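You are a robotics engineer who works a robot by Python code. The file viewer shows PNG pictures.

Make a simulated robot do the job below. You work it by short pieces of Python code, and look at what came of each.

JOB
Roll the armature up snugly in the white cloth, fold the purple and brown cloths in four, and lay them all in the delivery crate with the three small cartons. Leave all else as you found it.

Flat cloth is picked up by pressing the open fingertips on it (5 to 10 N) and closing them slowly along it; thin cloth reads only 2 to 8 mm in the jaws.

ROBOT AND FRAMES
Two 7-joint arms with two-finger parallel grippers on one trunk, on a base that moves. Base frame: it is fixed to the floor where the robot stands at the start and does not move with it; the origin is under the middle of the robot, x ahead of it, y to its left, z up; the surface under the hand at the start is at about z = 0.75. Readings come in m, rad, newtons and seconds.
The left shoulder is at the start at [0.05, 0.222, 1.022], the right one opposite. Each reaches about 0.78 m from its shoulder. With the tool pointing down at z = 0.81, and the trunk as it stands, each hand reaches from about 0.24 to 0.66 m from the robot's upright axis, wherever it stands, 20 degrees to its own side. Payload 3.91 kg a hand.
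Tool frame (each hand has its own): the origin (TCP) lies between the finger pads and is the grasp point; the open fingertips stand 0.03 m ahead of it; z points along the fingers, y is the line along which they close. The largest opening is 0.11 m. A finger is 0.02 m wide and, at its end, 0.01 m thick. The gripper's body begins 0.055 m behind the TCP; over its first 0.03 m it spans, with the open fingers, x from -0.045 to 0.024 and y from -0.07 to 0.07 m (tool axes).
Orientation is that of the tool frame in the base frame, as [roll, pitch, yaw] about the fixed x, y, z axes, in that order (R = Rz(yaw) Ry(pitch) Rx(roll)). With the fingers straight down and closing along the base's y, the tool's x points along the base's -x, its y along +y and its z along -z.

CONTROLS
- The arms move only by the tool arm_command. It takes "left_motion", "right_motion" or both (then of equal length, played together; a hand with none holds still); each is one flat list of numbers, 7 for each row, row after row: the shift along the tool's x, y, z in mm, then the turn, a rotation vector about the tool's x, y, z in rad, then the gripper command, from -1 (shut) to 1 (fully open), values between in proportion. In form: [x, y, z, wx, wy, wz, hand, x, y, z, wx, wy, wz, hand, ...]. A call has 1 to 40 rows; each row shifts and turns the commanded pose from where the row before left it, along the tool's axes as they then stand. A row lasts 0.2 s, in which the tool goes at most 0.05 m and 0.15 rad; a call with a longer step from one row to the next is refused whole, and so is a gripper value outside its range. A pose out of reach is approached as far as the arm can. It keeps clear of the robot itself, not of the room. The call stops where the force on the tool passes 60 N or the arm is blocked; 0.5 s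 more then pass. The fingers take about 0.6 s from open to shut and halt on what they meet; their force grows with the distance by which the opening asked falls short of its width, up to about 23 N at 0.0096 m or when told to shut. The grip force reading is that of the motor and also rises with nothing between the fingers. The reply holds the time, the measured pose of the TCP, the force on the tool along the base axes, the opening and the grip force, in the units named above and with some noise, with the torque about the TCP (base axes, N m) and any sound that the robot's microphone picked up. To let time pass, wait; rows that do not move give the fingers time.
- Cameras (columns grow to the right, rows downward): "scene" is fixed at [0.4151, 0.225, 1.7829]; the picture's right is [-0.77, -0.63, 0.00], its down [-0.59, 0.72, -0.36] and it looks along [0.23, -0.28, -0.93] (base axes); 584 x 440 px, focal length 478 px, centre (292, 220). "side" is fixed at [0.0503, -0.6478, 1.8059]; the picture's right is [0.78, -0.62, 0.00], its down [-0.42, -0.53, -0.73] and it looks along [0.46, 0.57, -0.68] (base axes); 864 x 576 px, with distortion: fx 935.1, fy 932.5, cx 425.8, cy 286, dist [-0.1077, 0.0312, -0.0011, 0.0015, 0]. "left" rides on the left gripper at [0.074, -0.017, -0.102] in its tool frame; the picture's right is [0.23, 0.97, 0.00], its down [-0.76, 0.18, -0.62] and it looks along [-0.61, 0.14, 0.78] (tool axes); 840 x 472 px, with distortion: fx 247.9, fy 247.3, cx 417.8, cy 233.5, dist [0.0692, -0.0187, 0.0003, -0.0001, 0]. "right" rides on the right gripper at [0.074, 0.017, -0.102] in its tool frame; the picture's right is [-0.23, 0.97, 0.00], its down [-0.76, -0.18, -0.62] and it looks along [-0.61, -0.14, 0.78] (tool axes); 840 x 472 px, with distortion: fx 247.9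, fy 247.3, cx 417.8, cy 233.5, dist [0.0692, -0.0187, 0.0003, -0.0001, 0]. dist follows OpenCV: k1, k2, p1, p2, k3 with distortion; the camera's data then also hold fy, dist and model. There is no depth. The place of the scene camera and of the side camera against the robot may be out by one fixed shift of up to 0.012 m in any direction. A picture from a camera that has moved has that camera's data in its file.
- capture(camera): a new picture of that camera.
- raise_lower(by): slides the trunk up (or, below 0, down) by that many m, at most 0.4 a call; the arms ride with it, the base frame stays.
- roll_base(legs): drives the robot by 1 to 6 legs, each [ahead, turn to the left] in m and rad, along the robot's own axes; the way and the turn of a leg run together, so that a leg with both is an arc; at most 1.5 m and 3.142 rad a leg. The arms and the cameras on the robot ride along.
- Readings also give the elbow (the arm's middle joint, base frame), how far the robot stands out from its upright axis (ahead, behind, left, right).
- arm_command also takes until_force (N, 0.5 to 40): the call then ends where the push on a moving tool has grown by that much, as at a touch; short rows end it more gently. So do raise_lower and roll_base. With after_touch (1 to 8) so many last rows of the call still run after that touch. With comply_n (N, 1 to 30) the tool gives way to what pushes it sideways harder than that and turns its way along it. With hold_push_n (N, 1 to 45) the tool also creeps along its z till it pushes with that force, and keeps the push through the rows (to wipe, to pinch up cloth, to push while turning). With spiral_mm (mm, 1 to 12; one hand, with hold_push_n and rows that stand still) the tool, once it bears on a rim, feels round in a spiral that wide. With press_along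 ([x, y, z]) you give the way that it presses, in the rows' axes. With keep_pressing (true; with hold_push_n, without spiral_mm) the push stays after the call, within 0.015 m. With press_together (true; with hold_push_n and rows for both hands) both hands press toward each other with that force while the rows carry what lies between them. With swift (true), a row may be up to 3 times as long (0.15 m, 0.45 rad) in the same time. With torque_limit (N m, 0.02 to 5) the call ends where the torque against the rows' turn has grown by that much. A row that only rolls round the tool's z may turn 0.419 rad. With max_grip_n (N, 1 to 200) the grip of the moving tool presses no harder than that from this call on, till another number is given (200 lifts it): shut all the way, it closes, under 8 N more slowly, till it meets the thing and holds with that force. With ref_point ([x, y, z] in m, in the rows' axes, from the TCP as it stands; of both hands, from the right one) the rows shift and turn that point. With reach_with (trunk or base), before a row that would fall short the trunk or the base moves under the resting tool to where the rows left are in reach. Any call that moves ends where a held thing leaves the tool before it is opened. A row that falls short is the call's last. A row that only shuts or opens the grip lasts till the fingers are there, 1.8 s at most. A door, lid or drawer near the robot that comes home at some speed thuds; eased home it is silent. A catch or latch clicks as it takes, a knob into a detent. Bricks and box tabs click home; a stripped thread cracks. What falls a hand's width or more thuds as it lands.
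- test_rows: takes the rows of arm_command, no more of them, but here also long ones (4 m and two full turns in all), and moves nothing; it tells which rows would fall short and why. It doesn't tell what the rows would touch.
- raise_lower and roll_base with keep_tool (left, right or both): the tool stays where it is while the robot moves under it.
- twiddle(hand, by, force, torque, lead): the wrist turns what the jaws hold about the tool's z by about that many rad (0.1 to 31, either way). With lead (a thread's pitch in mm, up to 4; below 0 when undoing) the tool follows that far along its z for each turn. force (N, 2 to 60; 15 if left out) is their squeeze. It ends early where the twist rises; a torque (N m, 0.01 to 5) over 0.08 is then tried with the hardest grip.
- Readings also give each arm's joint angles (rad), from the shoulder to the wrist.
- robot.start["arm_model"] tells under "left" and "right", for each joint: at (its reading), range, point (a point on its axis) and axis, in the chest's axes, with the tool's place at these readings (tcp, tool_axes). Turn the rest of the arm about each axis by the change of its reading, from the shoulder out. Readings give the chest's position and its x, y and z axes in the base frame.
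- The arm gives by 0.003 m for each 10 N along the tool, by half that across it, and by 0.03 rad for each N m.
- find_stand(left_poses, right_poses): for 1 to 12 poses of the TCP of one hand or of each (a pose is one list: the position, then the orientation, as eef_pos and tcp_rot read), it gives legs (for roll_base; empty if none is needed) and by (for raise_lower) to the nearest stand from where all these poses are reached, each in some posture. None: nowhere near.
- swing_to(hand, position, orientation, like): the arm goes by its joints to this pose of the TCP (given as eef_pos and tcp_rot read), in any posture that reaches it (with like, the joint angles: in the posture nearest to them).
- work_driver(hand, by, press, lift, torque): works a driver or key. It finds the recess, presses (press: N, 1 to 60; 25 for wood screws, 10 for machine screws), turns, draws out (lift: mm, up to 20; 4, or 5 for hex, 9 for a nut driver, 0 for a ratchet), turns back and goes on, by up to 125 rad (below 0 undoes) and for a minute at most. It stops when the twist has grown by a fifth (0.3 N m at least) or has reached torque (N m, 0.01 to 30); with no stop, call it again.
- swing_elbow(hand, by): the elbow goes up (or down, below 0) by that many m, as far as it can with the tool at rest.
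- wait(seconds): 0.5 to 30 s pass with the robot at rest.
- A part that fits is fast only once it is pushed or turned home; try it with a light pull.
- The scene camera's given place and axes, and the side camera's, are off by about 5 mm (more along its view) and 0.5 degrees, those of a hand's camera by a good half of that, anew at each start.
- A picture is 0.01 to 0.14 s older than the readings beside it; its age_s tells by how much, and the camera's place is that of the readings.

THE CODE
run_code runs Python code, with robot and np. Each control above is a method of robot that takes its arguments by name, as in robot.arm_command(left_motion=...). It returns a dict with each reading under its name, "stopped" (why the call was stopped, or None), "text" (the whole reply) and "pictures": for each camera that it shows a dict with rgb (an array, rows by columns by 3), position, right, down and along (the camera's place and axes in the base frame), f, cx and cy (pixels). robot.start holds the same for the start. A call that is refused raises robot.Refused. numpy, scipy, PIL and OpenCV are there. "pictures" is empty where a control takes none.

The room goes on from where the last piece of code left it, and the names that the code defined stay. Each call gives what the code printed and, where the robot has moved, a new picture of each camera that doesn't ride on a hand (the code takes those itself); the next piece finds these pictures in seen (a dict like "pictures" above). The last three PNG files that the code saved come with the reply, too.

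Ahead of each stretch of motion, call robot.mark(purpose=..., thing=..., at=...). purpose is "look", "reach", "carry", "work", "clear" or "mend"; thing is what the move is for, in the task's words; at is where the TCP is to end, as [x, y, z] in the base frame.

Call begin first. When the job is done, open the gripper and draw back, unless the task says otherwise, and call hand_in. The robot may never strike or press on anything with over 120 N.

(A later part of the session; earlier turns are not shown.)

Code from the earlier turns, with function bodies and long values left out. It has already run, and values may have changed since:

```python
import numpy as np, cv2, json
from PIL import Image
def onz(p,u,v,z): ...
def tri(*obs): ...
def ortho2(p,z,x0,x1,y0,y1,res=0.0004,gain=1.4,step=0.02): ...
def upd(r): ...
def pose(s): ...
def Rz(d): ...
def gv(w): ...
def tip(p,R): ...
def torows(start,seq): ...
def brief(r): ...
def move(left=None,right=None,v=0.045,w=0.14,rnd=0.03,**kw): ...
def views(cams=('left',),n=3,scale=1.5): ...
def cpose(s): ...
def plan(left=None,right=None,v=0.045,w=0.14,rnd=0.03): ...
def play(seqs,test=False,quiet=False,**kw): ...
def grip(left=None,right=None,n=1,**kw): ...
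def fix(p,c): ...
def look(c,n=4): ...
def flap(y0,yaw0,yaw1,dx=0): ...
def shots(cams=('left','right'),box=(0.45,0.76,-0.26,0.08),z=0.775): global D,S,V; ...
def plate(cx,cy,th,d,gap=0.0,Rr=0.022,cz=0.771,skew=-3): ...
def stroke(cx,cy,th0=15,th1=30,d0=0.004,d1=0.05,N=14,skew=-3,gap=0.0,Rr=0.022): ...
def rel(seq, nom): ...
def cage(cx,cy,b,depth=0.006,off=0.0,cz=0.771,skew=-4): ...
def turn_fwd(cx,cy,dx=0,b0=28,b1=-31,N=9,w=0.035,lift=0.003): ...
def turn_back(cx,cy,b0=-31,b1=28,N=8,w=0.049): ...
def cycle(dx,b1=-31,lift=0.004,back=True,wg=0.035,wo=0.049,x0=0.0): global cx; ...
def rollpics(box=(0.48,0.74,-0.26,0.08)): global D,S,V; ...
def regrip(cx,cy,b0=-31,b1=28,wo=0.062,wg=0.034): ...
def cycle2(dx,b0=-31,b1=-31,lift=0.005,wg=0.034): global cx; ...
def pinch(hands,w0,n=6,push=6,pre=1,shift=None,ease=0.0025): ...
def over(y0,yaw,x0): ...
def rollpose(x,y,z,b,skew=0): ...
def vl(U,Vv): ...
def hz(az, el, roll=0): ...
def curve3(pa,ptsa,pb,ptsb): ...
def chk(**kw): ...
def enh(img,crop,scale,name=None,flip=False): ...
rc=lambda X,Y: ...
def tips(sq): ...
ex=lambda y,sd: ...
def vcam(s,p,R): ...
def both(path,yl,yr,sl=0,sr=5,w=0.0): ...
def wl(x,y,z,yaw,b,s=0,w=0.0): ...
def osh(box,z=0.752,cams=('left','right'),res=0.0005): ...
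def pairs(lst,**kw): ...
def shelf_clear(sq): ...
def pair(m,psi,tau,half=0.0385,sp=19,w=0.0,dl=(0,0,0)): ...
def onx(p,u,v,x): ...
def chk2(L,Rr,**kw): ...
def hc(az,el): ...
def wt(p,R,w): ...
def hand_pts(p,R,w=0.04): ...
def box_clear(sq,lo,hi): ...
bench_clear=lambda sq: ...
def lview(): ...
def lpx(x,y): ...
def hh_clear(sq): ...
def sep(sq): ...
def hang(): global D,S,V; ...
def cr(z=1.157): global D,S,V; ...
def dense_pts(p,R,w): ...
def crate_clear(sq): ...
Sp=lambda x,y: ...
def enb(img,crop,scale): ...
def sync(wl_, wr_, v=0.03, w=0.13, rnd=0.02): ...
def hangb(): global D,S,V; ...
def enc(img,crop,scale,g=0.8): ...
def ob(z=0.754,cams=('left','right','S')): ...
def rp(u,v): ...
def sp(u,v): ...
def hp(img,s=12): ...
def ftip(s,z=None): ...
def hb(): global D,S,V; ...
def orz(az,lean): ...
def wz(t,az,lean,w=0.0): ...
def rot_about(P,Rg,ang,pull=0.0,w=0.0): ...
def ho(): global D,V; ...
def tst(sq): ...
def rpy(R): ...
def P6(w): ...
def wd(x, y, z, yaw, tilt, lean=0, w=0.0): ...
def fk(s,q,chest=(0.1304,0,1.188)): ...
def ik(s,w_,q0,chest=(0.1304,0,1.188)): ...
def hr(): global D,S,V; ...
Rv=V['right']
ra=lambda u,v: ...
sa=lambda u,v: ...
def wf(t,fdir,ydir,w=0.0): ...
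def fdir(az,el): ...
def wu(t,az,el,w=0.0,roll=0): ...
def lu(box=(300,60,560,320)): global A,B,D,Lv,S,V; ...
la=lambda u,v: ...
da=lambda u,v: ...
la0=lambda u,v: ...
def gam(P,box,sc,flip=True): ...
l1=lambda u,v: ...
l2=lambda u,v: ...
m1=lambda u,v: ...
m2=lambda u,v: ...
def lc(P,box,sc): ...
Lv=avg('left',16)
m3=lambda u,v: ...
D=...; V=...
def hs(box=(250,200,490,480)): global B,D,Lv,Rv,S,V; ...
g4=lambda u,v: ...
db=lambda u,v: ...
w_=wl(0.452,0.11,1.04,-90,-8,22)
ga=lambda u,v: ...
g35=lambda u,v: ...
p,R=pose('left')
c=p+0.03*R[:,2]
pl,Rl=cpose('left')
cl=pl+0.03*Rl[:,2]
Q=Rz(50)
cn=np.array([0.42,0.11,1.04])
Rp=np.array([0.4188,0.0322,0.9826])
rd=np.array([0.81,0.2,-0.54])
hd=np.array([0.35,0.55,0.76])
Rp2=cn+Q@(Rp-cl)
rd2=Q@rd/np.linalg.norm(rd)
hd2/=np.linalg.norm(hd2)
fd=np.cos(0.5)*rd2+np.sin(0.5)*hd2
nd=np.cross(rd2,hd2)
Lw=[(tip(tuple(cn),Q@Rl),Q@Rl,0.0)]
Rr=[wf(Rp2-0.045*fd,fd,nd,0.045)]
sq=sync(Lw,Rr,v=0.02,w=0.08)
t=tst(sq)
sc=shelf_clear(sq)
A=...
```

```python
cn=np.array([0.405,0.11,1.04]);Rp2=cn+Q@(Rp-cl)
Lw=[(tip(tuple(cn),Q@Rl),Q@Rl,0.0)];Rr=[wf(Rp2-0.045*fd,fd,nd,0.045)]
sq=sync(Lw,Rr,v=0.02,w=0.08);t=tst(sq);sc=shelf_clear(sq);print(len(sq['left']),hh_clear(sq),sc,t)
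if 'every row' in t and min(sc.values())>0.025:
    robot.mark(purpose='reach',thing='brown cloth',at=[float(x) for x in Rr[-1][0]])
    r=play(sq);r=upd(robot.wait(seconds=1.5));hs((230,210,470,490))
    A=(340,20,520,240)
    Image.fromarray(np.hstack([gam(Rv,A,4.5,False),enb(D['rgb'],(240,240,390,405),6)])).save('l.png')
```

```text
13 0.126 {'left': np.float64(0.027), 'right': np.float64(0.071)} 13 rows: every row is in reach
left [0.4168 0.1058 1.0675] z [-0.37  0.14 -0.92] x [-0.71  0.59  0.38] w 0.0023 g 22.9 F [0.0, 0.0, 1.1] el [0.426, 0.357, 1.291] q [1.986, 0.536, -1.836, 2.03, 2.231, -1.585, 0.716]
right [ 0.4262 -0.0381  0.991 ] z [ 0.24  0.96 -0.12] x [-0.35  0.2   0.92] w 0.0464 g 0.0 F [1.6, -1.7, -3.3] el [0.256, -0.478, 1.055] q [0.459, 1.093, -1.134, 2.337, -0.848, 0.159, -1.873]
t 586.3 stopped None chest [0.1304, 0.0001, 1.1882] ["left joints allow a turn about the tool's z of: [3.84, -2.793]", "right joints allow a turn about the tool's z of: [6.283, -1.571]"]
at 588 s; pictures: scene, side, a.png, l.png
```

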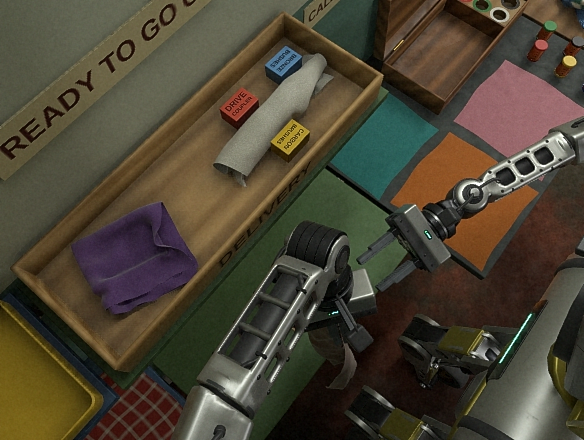

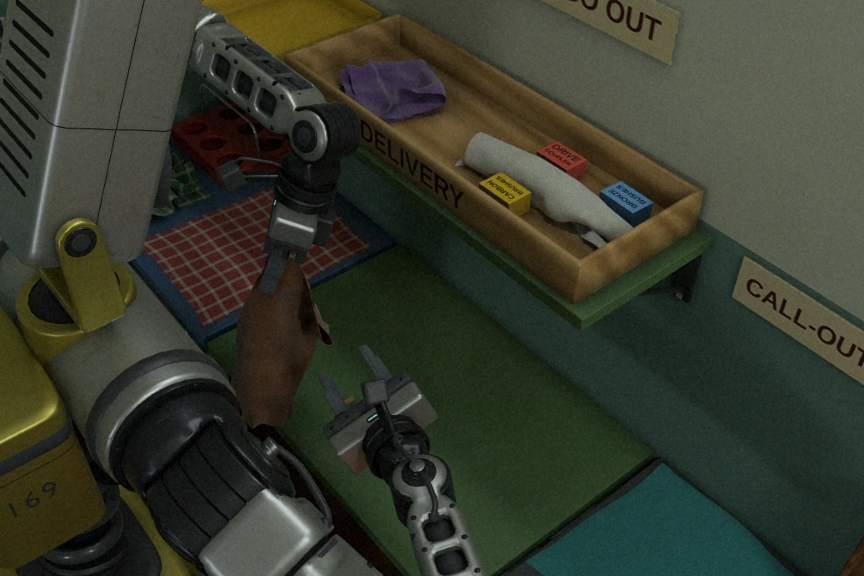

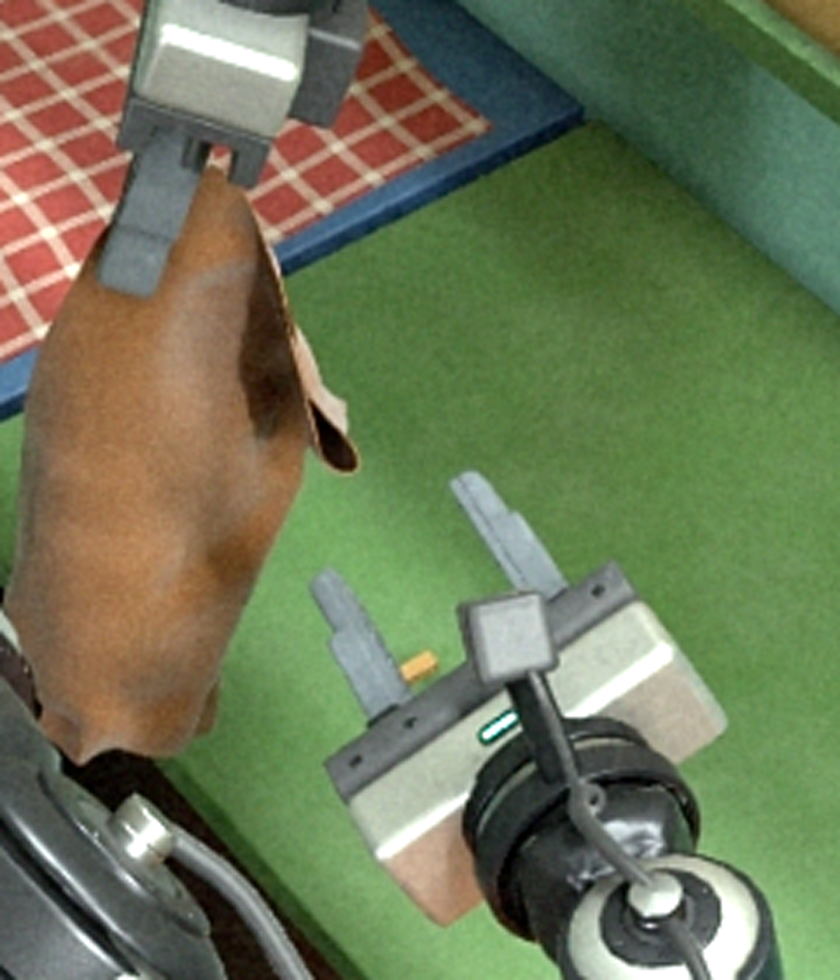

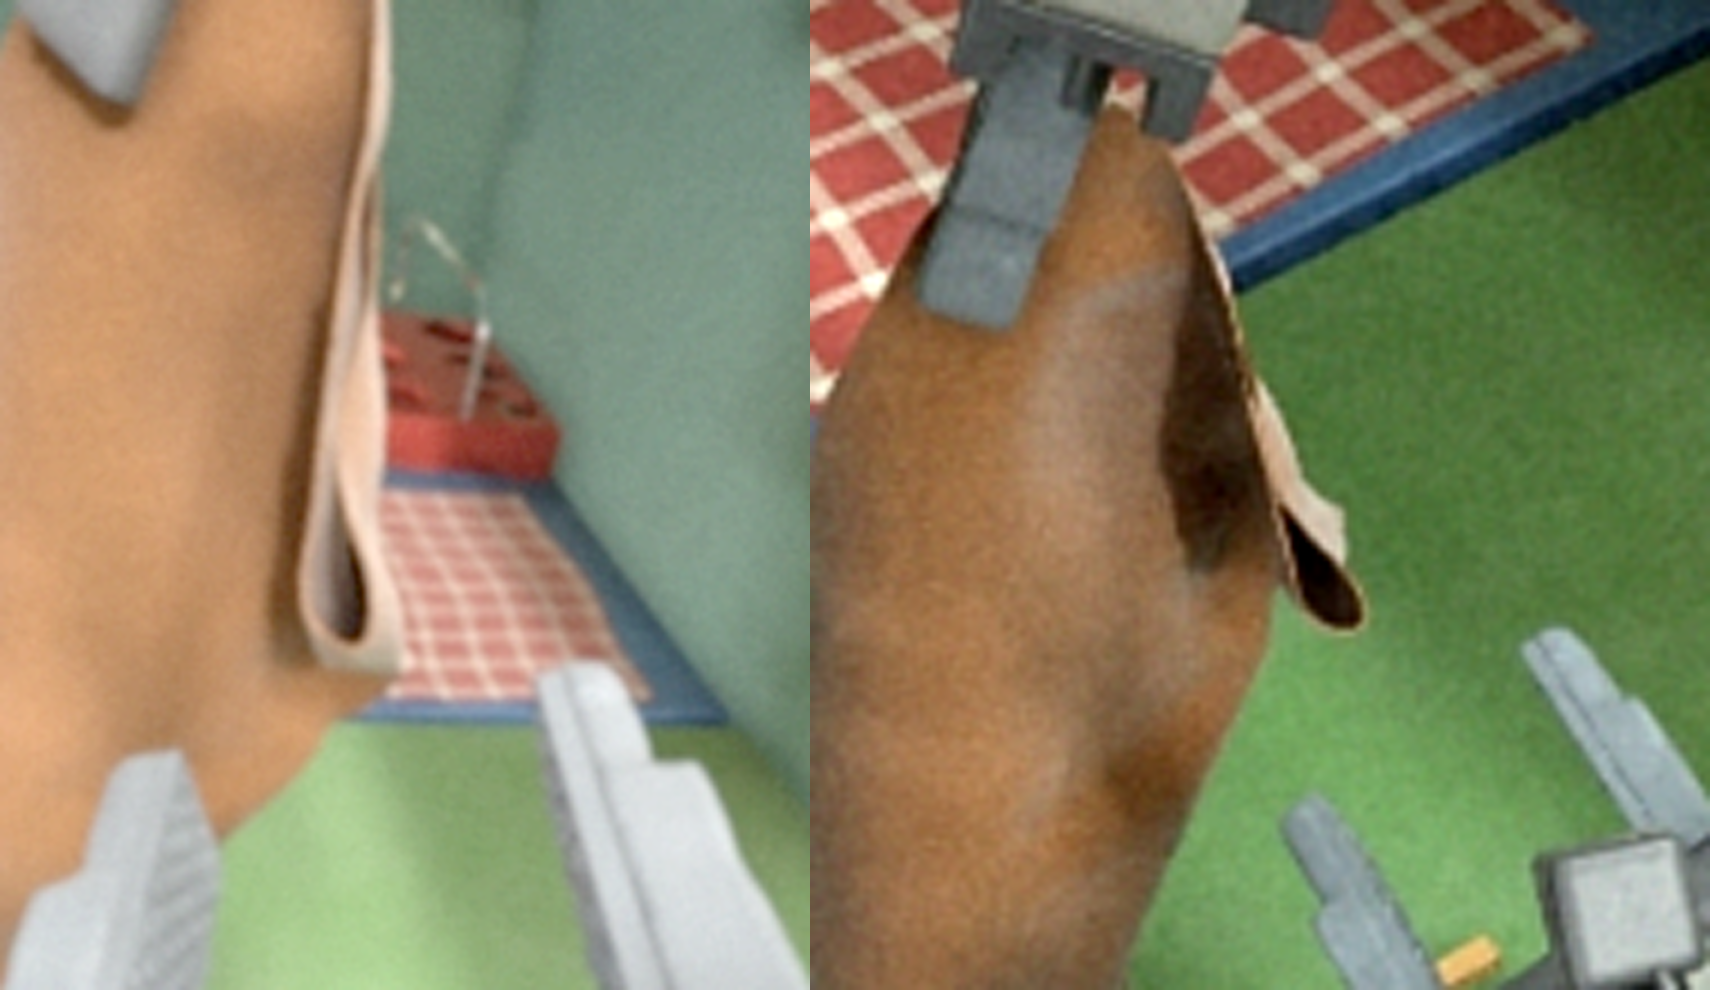

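```python
X,e=tri((Rv,340+348.5/4.5-.5,20+642.5/4.5-.5),(D,240+543/6-.5,240+628/6-.5));print(X,e,Rp2)
p,R=pose('right');print(np.round(R.T@(X-p-0.03*R[:,2]),4))
Rm=(X+Rp2)/2;Tg=Rm+0.020*rd2+0.016*hd2
W=[wf(Tg-0.035*fd,fd,nd,0.04),wf(Tg,fd,nd,0.036)]
sq=plan(right=W,v=0.02,rnd=0.01);t=tst(sq);print(hh_clear(sq),t)
if 'every row' in t and np.linalg.norm(X-Rp2)<0.01:
    robot.mark(purpose='reach',thing='brown cloth',at=[float(x) for x in W[-1][0]])
    r=play(sq);hs((230,210,470,490))
    Image.fromarray(np.hstack([gam(Rv,(340,60,520,280),4.5,False),enb(D['rgb'],(240,240,390,405),6)])).save('l.png')
```

```text
[0.4396 0.0277 0.987 ] [0.0015, 0.0015] [0.44325771 0.03455845 0.9826    ]
[ 0.0048 -0.0014  0.0373]
0.063 6 rows: every row is in reach
left [0.4169 0.1055 1.0676] z [-0.38  0.14 -0.92] x [-0.71  0.59  0.38] w 0.0023 g 22.8 F [0.0, 0.1, 1.0] el [0.426, 0.357, 1.291] q [1.986, 0.534, -1.836, 2.028, 2.231, -1.585, 0.716]
right [0.4401 0.0277 0.9898] z [ 0.24  0.96 -0.11] x [-0.35  0.19  0.92] w 0.0362 g 0.1 F [-0.4, -0.6, -2.1] el [0.348, -0.436, 1.064] q [0.937, 0.864, -1.632, 2.26, -0.873, -0.129, -1.745]
t 589.7 stopped None chest [0.1304, -0.0, 1.1882] ["right joints allow a turn about the tool's z of: [6.283, -1.92]"]
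at 590 s; pictures: scene, side, a.png, l.png
```

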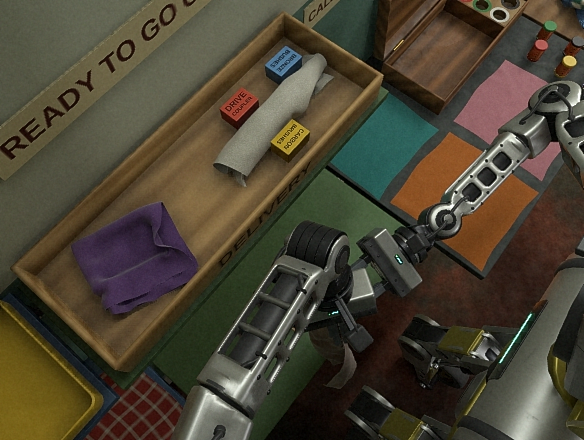

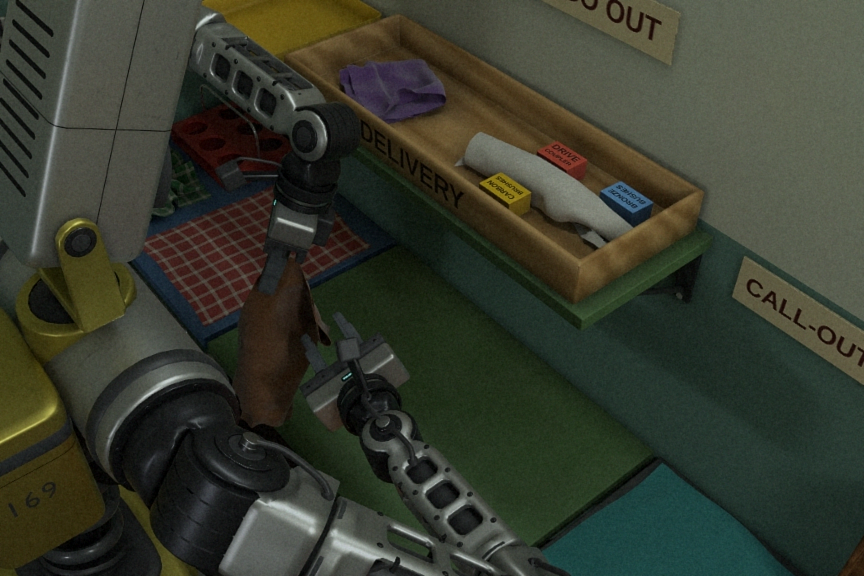

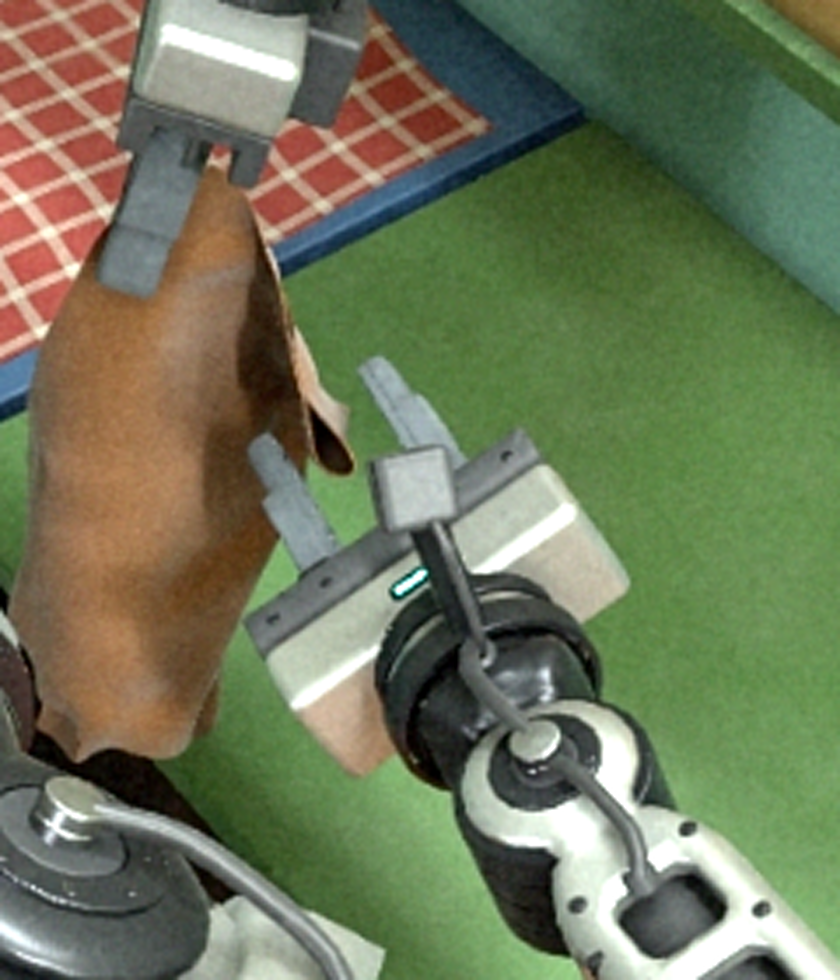

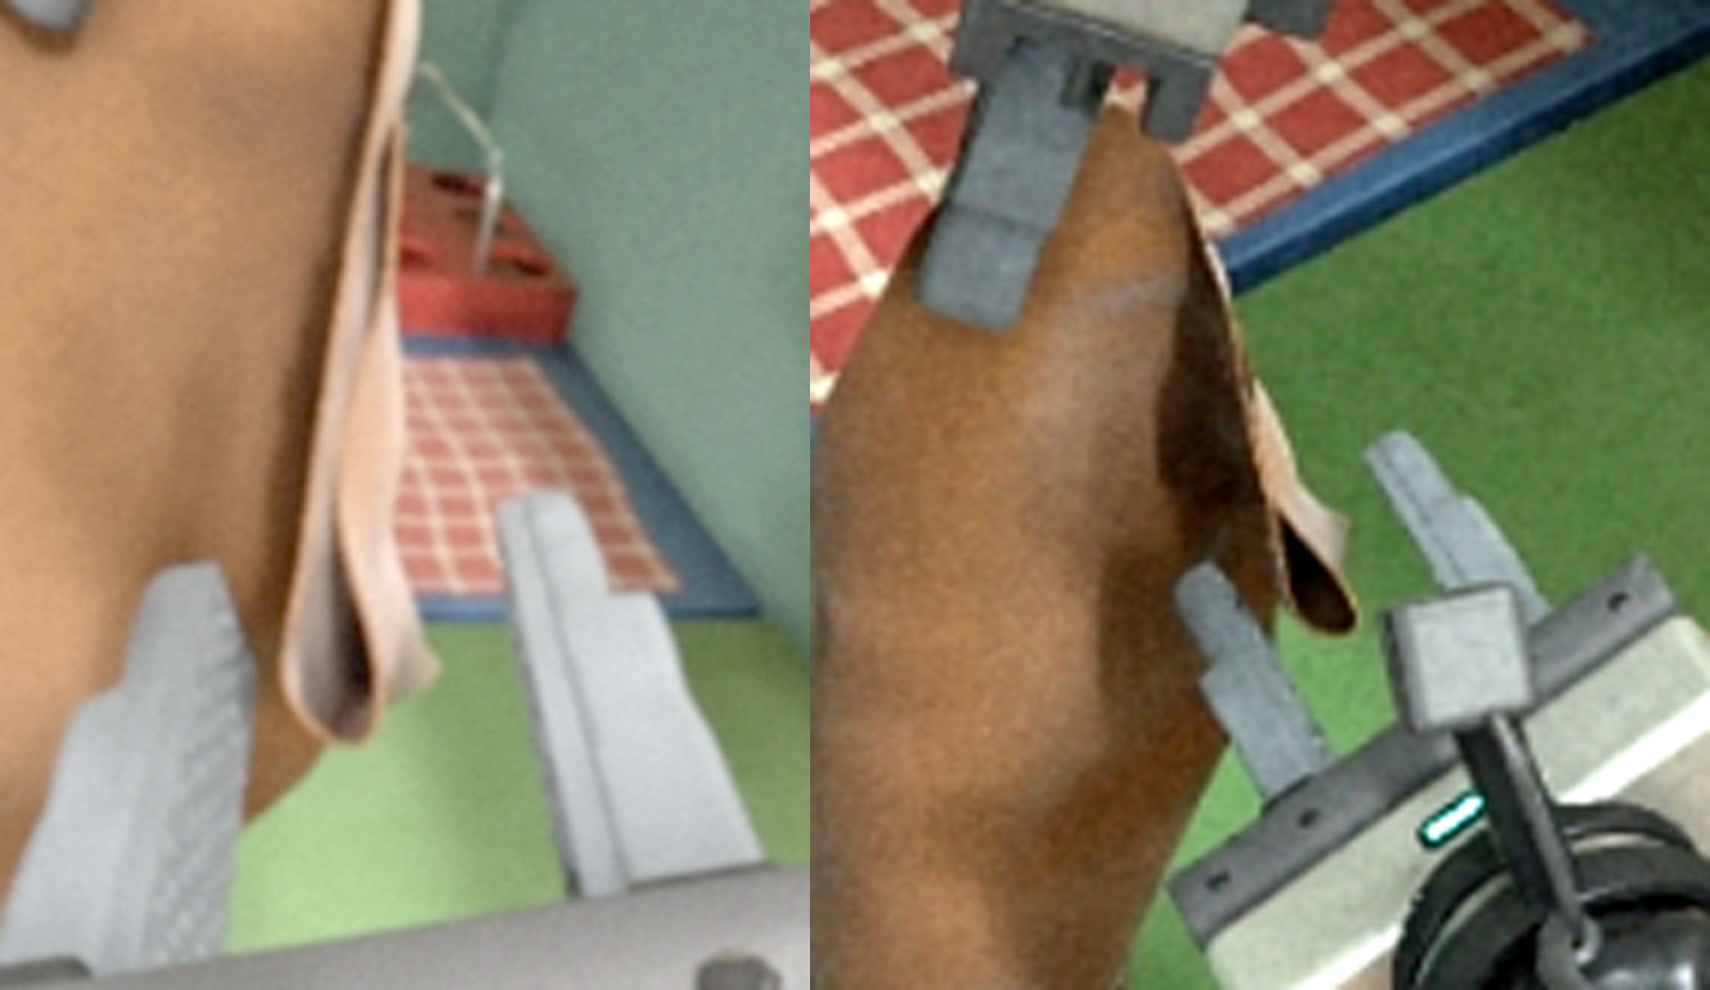

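```python
p,R=cpose('right')
r=play({'right':[(p+0.001*fd*(i>0),R,w) for i,w in enumerate([0.026,0.016,0.006,0.0])]})
hs((230,210,470,490));Image.fromarray(np.hstack([gam(Rv,(340,60,520,280),4.5,False),enb(D['rgb'],(240,240,390,405),6)])).save('l.png')
L0=[wl(0.43,0.125,1.045,-72,-3,12),wl(0.455,0.14,1.06,-90,5,-2)]
R0_=[wz((0.445,0.052,1.005),8,68),wz((0.455,0.043,1.058),10,36)]
def pair(x,z,tl,yl=0.18,s=0.10,ll=-5,lr=28,dx=0,w=0.0): return wd(x,yl,z,-90,tl,ll,w),wd(x+dx,yl-s,z,-90,tl,lr,w)
PP=[pair(0.47,1.15,25,0.16),pair(0.50,1.30,50,0.17),pair(0.54,1.42,68),pair(0.60,1.44,70),pair(0.612,1.385,68),pair(0.735,1.262,52),pair(0.71,1.243,46),pair(0.67,1.22,38),pair(0.647,1.17,28)]
sq=sync(L0+[a for a,b in PP],R0_+[b for a,b in PP],v=0.04,w=0.14)
print(tst(sq),hh_clear(sq),shelf_clear({k:v[:22] for k,v in sq.items()}),crate_clear({'left':sq['left']}),crate_clear({'right':sq['right']}),sep(sq)[:12])
```

```text
left [0.4169 0.1055 1.0676] z [-0.38  0.14 -0.92] x [-0.71  0.59  0.38] w 0.0023 g 23.0 F [-0.1, 0.0, 1.0] el [0.426, 0.357, 1.291] q [1.986, 0.534, -1.836, 2.028, 2.231, -1.585, 0.716]
right [0.4399 0.0281 0.9896] z [ 0.24  0.96 -0.11] x [-0.35  0.19  0.92] w 0.0023 g 12.2 F [1.4, -0.1, -1.9] el [0.348, -0.435, 1.064] q [0.939, 0.862, -1.634, 2.26, -0.871, -0.133, -1.747]
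t 596.1 stopped None chest [0.1304, -0.0, 1.1882] ["right joints allow a turn about the tool's z of: [6.283, -1.92]"]
31 rows: right hand would fall short: row 18, 19, 20 (row 18: the arm would meet the robot's body; short by 0.032 m and 0.087 rad; another posture of the arm reaches the last pose; with reach_with the robot looks for a place from which the rows are in reach) 0.041 {'left': np.float64(0.043), 'right': np.float64(0.027)} {'front': 0.01, 'end': 0.074, 'wall': 0.044, 'back': 0.073, 'tray': 0.104, 'roll': 0.1, 'floor': 0.012} {'front': 0.0, 'end': 0.231, 'wall': 0.041, 'back': 0.069, 'tray': 0.27, 'roll': 0.0, 'floor': 0.009} [0.086 0.086 0.085 0.085 0.085 0.085 0.087 0.09  0.095 0.099 0.101 0.1  ]
at 596 s; pictures: scene, side, a.png, l.png
```

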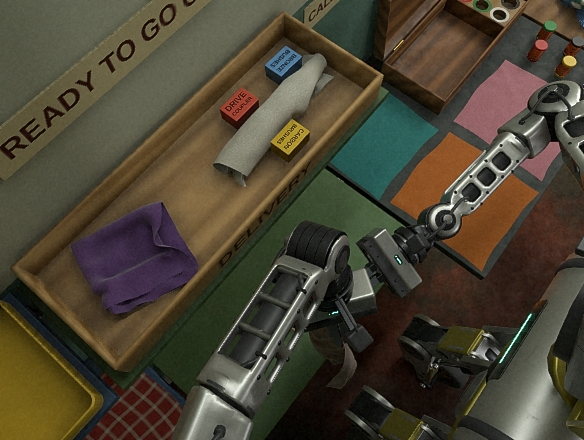

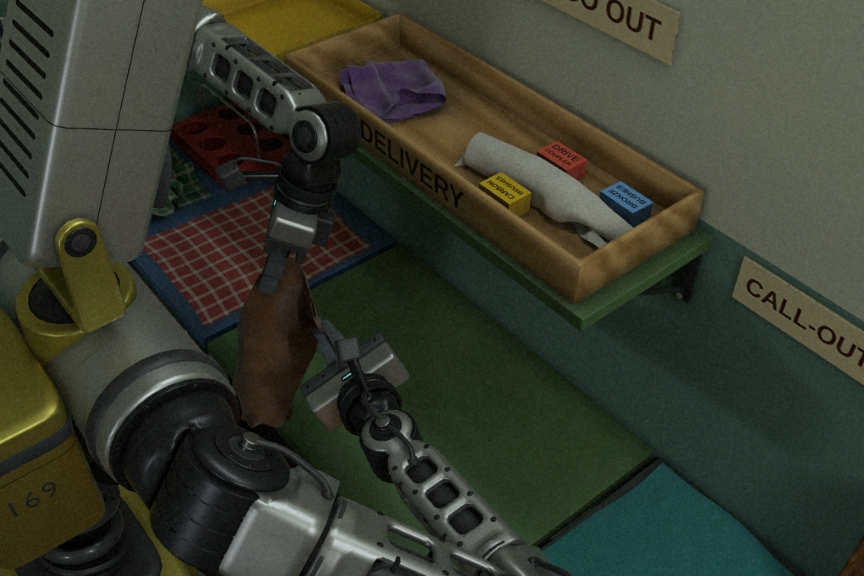

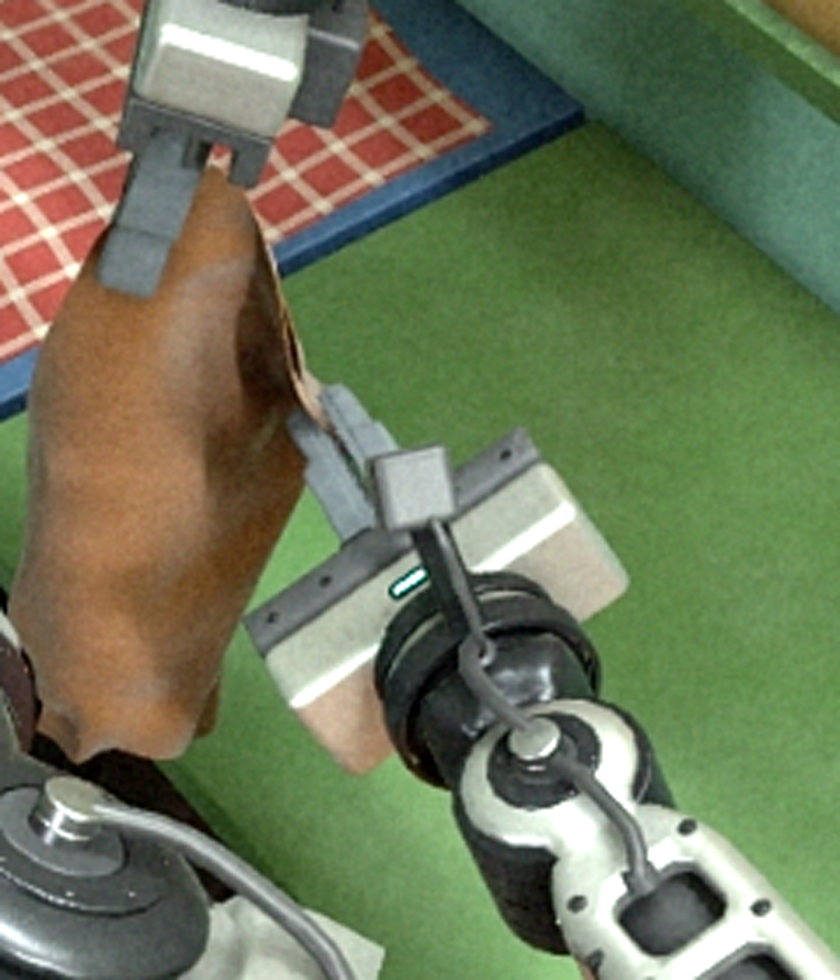

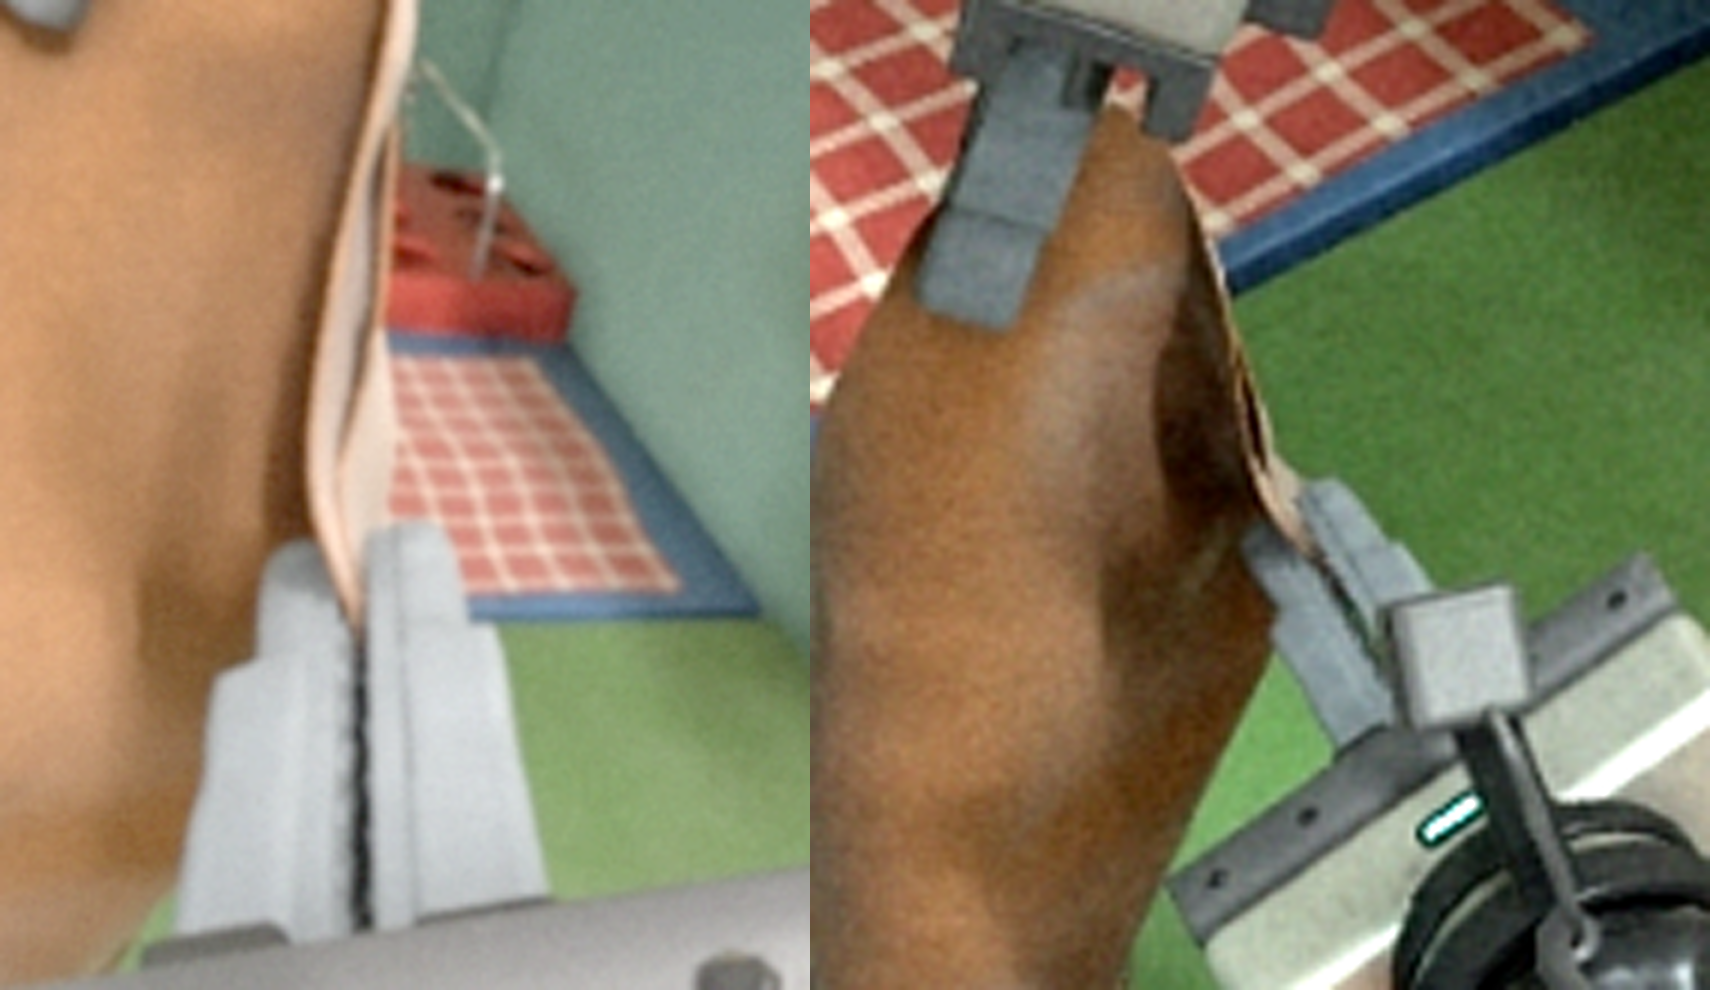

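```python
L0=[wl(0.43,0.125,1.045,-72,-3,12),wl(0.455,0.142,1.065,-90,8,-2)]
R0_=[wz((0.445,0.052,1.005),8,68),wl(0.455,0.043,1.062,-82,4,34)]
sq=sync(L0,R0_,v=0.02,w=0.10);t=tst(sq);sc=shelf_clear(sq);print(t,sc,hh_clear(sq),sep(sq))
if 'every row' in t and min(sc.values())>0.02:
    robot.mark(purpose='work',thing='brown cloth',at=[float(x) for x in R0_[-1][0]])
    r=play(sq);r=upd(robot.wait(seconds=1.0));hs((230,210,470,490))
    Image.fromarray(np.hstack([gam(V[c],(320,0,520,260),4,False) for c in('left','right')])).save('l.png')
```

```text
15 rows: every row is in reach {'left': np.float64(0.043), 'right': np.float64(0.04)} 0.048 [0.086 0.086 0.085 0.085 0.085 0.085 0.085 0.085 0.085 0.086 0.088 0.091
 0.095 0.097 0.099]
left [0.451  0.1424 1.0945] z [ 0.14 -0.04 -0.99] x [ 0.    1.   -0.03] w 0.0023 g 23.0 F [-0.5, 1.2, -1.9] el [0.37, 0.433, 1.281] q [2.039, 0.85, -1.672, 2.314, 1.833, -1.499, -0.12]
right [0.4536 0.0256 1.087 ] z [ 0.07  0.56 -0.83] x [-0.13  0.83  0.55] w 0.0023 g 12.0 F [0.3, -2.4, -3.0] el [0.358, -0.299, 1.414] q [2.525, 0.311, -2.311, 2.203, -0.583, 0.314, -0.648]
t 599.6 stopped None chest [0.1305, -0.0001, 1.1871] ["left joints allow a turn about the tool's z of: [2.793, -3.142]", "right joints allow a turn about the tool's z of: [4.887, -2.967]"]
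at 601 s; pictures: scene, side, a.png, l.png
```

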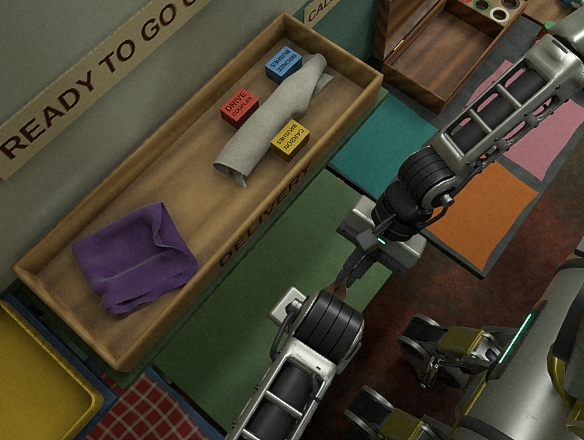

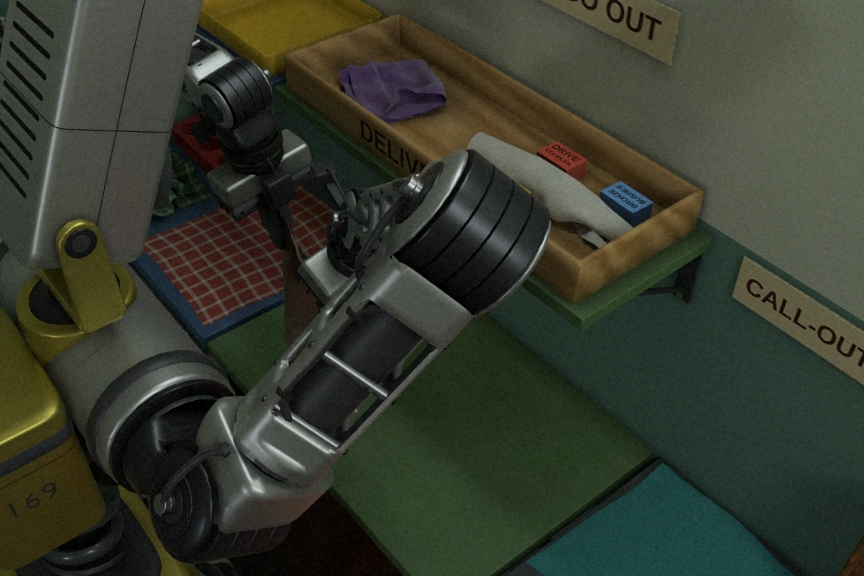

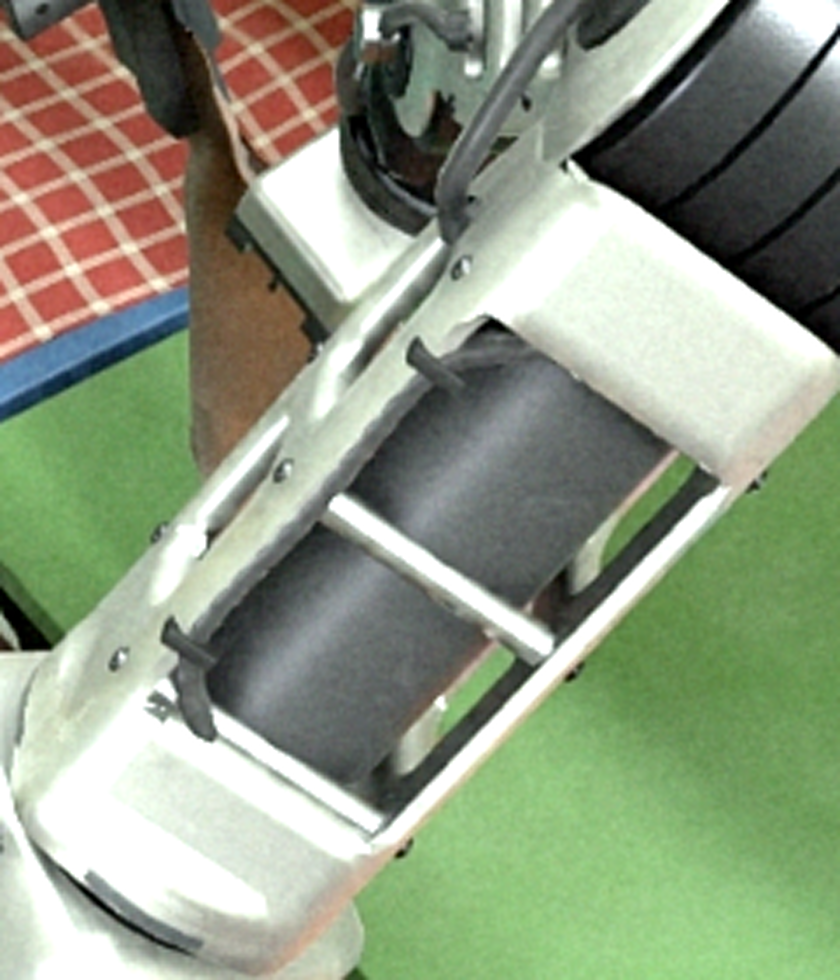

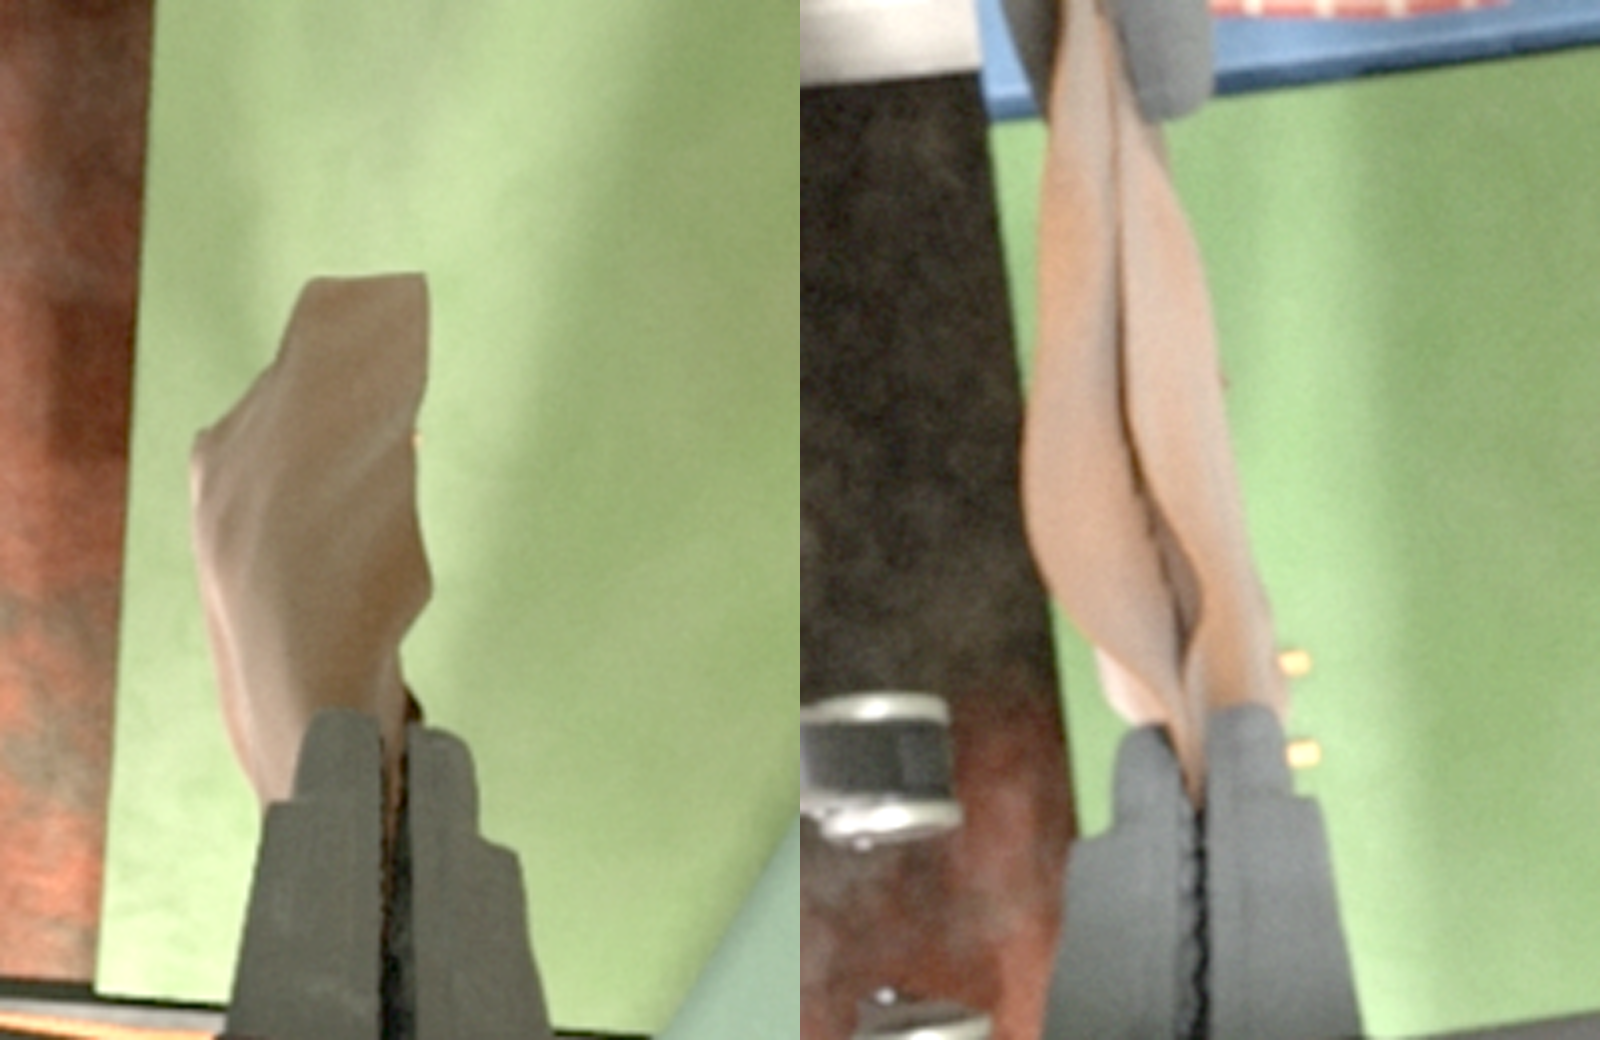

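```python
S=look('scene',8)
Image.fromarray(np.hstack([ortho2(S,z,0.56,0.81,-0.12,0.34,0.0006) for z in(1.156,1.19)])).save('o.png')
```

```text
at 601 s; pictures: o.png
```

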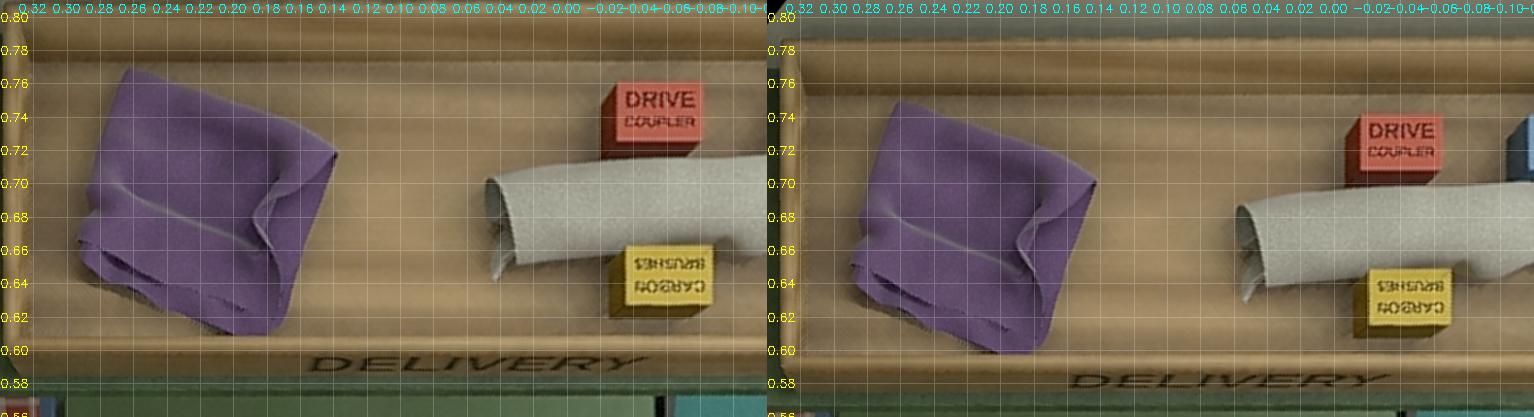

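```python
for uv in[(425,275),(305,280),(275,365),(200,435),(195,470),(430,590)]:
    print(uv,np.round(onz(Lv,320+uv[0]/4,uv[1]/4,0.85),3))
for tl in(30,38,45):
  for x in(0.652,0.66,0.668):
    for z in(1.172,1.18):
      o=[]
      for lr in(10,18,26):
        a,b=pair(x,z,tl,0.181,0.103,-12,lr,w=0.014)
        c_=crate_clear({'right':[b]});c2=crate_clear({'left':[a]})
        o.append((lr,c_['front'],c_['roll'],c2['front'],hh_clear({'left':[a],'right':[b]})))
      print(tl,x,z,o)
```

```text
(425, 275) [0.484 0.177 0.85 ]
(305, 280) [0.451 0.168 0.85 ]
(275, 365) [0.446 0.146 0.85 ]
(200, 435) [0.426 0.122 0.85 ]
(195, 470) [0.425 0.111 0.85 ]
(430, 590) [0.51  0.088 0.85 ]
30 0.652 1.172 [(10, 0.007, 0.006, 0.007, 0.02), (18, 0.007, 0.002, 0.007, 0.039), (26, 0.002, 0.0, 0.007, 0.06)]
30 0.652 1.18 [(10, 0.012, 0.007, 0.011, 0.02), (18, 0.011, 0.004, 0.011, 0.039), (26, 0.007, 0.001, 0.011, 0.06)]
30 0.66 1.172 [(10, 0.014, 0.006, 0.014, 0.02), (18, 0.006, 0.002, 0.014, 0.039), (26, 0.0, 0.0, 0.014, 0.06)]
30 0.66 1.18 [(10, 0.018, 0.007, 0.018, 0.02), (18, 0.014, 0.004, 0.018, 0.039), (26, 0.005, 0.001, 0.018, 0.06)]
30 0.668 1.172 [(10, 0.012, 0.006, 0.014, 0.02), (18, 0.003, 0.002, 0.014, 0.039), (26, 0.0, 0.0, 0.014, 0.06)]
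30 0.668 1.18 [(10, 0.018, 0.007, 0.021, 0.02), (18, 0.009, 0.004, 0.021, 0.039), (26, 0.0, 0.001, 0.021, 0.06)]
38 0.652 1.172 [(10, 0.001, 0.006, 0.0, 0.02), (18, 0.002, 0.002, 0.0, 0.039), (26, 0.0, 0.0, 0.0, 0.06)]
38 0.652 1.18 [(10, 0.005, 0.007, 0.005, 0.02), (18, 0.006, 0.004, 0.005, 0.039), (26, 0.0, 0.002, 0.005, 0.06)]
38 0.66 1.172 [(10, 0.006, 0.006, 0.006, 0.02), (18, 0.0, 0.002, 0.006, 0.039), (26, 0.0, 0.0, 0.006, 0.06)]
38 0.66 1.18 [(10, 0.011, 0.007, 0.011, 0.02), (18, 0.006, 0.004, 0.011, 0.039), (26, 0.0, 0.002, 0.011, 0.06)]
38 0.668 1.172 [(10, 0.003, 0.006, 0.005, 0.02), (18, 0.0, 0.002, 0.005, 0.039), (26, 0.0, 0.0, 0.005, 0.06)]
38 0.668 1.18 [(10, 0.009, 0.007, 0.012, 0.02), (18, 0.002, 0.004, 0.012, 0.039), (26, 0.0, 0.002, 0.012, 0.06)]
45 0.652 1.172 [(10, 0.0, 0.005, 0.0, 0.02), (18, 0.0, 0.001, 0.0, 0.039), (26, 0.0, 0.0, 0.0, 0.06)]
45 0.652 1.18 [(10, 0.0, 0.007, 0.0, 0.02), (18, 0.0, 0.004, 0.0, 0.039), (26, 0.0, 0.002, 0.0, 0.06)]
45 0.66 1.172 [(10, 0.0, 0.005, 0.0, 0.02), (18, 0.0, 0.001, 0.0, 0.039), (26, 0.0, 0.0, 0.0, 0.06)]
45 0.66 1.18 [(10, 0.005, 0.007, 0.005, 0.02), (18, 0.0, 0.004, 0.005, 0.039), (26, 0.0, 0.002, 0.005, 0.06)]
45 0.668 1.172 [(10, 0.0, 0.005, 0.0, 0.02), (18, 0.0, 0.001, 0.0, 0.039), (26, 0.0, 0.0, 0.0, 0.06)]
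45 0.668 1.18 [(10, 0.004, 0.007, 0.006, 0.02), (18, 0.0, 0.004, 0.006, 0.039), (26, 0.0, 0.002, 0.006, 0.06)]
at 601 s; pictures: none, as the robot has not moved
```

```python
LAY=[pair(0.622,1.385,62,0.17,0.103,-10,22),pair(0.745,1.262,50,0.18,0.103,-12,18),pair(0.72,1.243,45,0.182,0.103,-13,16),pair(0.68,1.22,37,0.183,0.103,-14,15),pair(0.66,1.178,30,0.183,0.103,-14,14)]
opts={
'1':[pair(0.48,1.16,22,0.15,0.102,-5,30),pair(0.505,1.30,40,0.16,0.103,-8,30),pair(0.53,1.40,52,0.165,0.103,-8,30),pair(0.60,1.435,62,0.17,0.103,-10,25)],
'2':[pair(0.48,1.16,22,0.15,0.102,-5,30),pair(0.505,1.30,38,0.15,0.103,-8,35),pair(0.535,1.40,48,0.15,0.103,-10,38),pair(0.60,1.435,58,0.165,0.103,-10,30)],
'3':[pair(0.485,1.16,22,0.15,0.102,-5,28),pair(0.515,1.30,40,0.16,0.103,-10,24),pair(0.545,1.405,54,0.17,0.103,-12,20),pair(0.605,1.435,62,0.17,0.103,-12,20)],
}
for k,U in opts.items():
    PP=U+LAY;sq=sync([a for a,b in PP],[b for a,b in PP],v=0.04,w=0.14)
    print(k,tst(sq),hh_clear(sq),{s:min(crate_clear({s:sq[s]}).values()) for s in sq})
```

```text
1 21 rows: every row is in reach 0.035 {'left': 0.019, 'right': 0.006}
2 21 rows: every row is in reach 0.035 {'left': 0.019, 'right': 0.006}
3 21 rows: every row is in reach 0.035 {'left': 0.019, 'right': 0.006}
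at 601 s; pictures: scene, side
```

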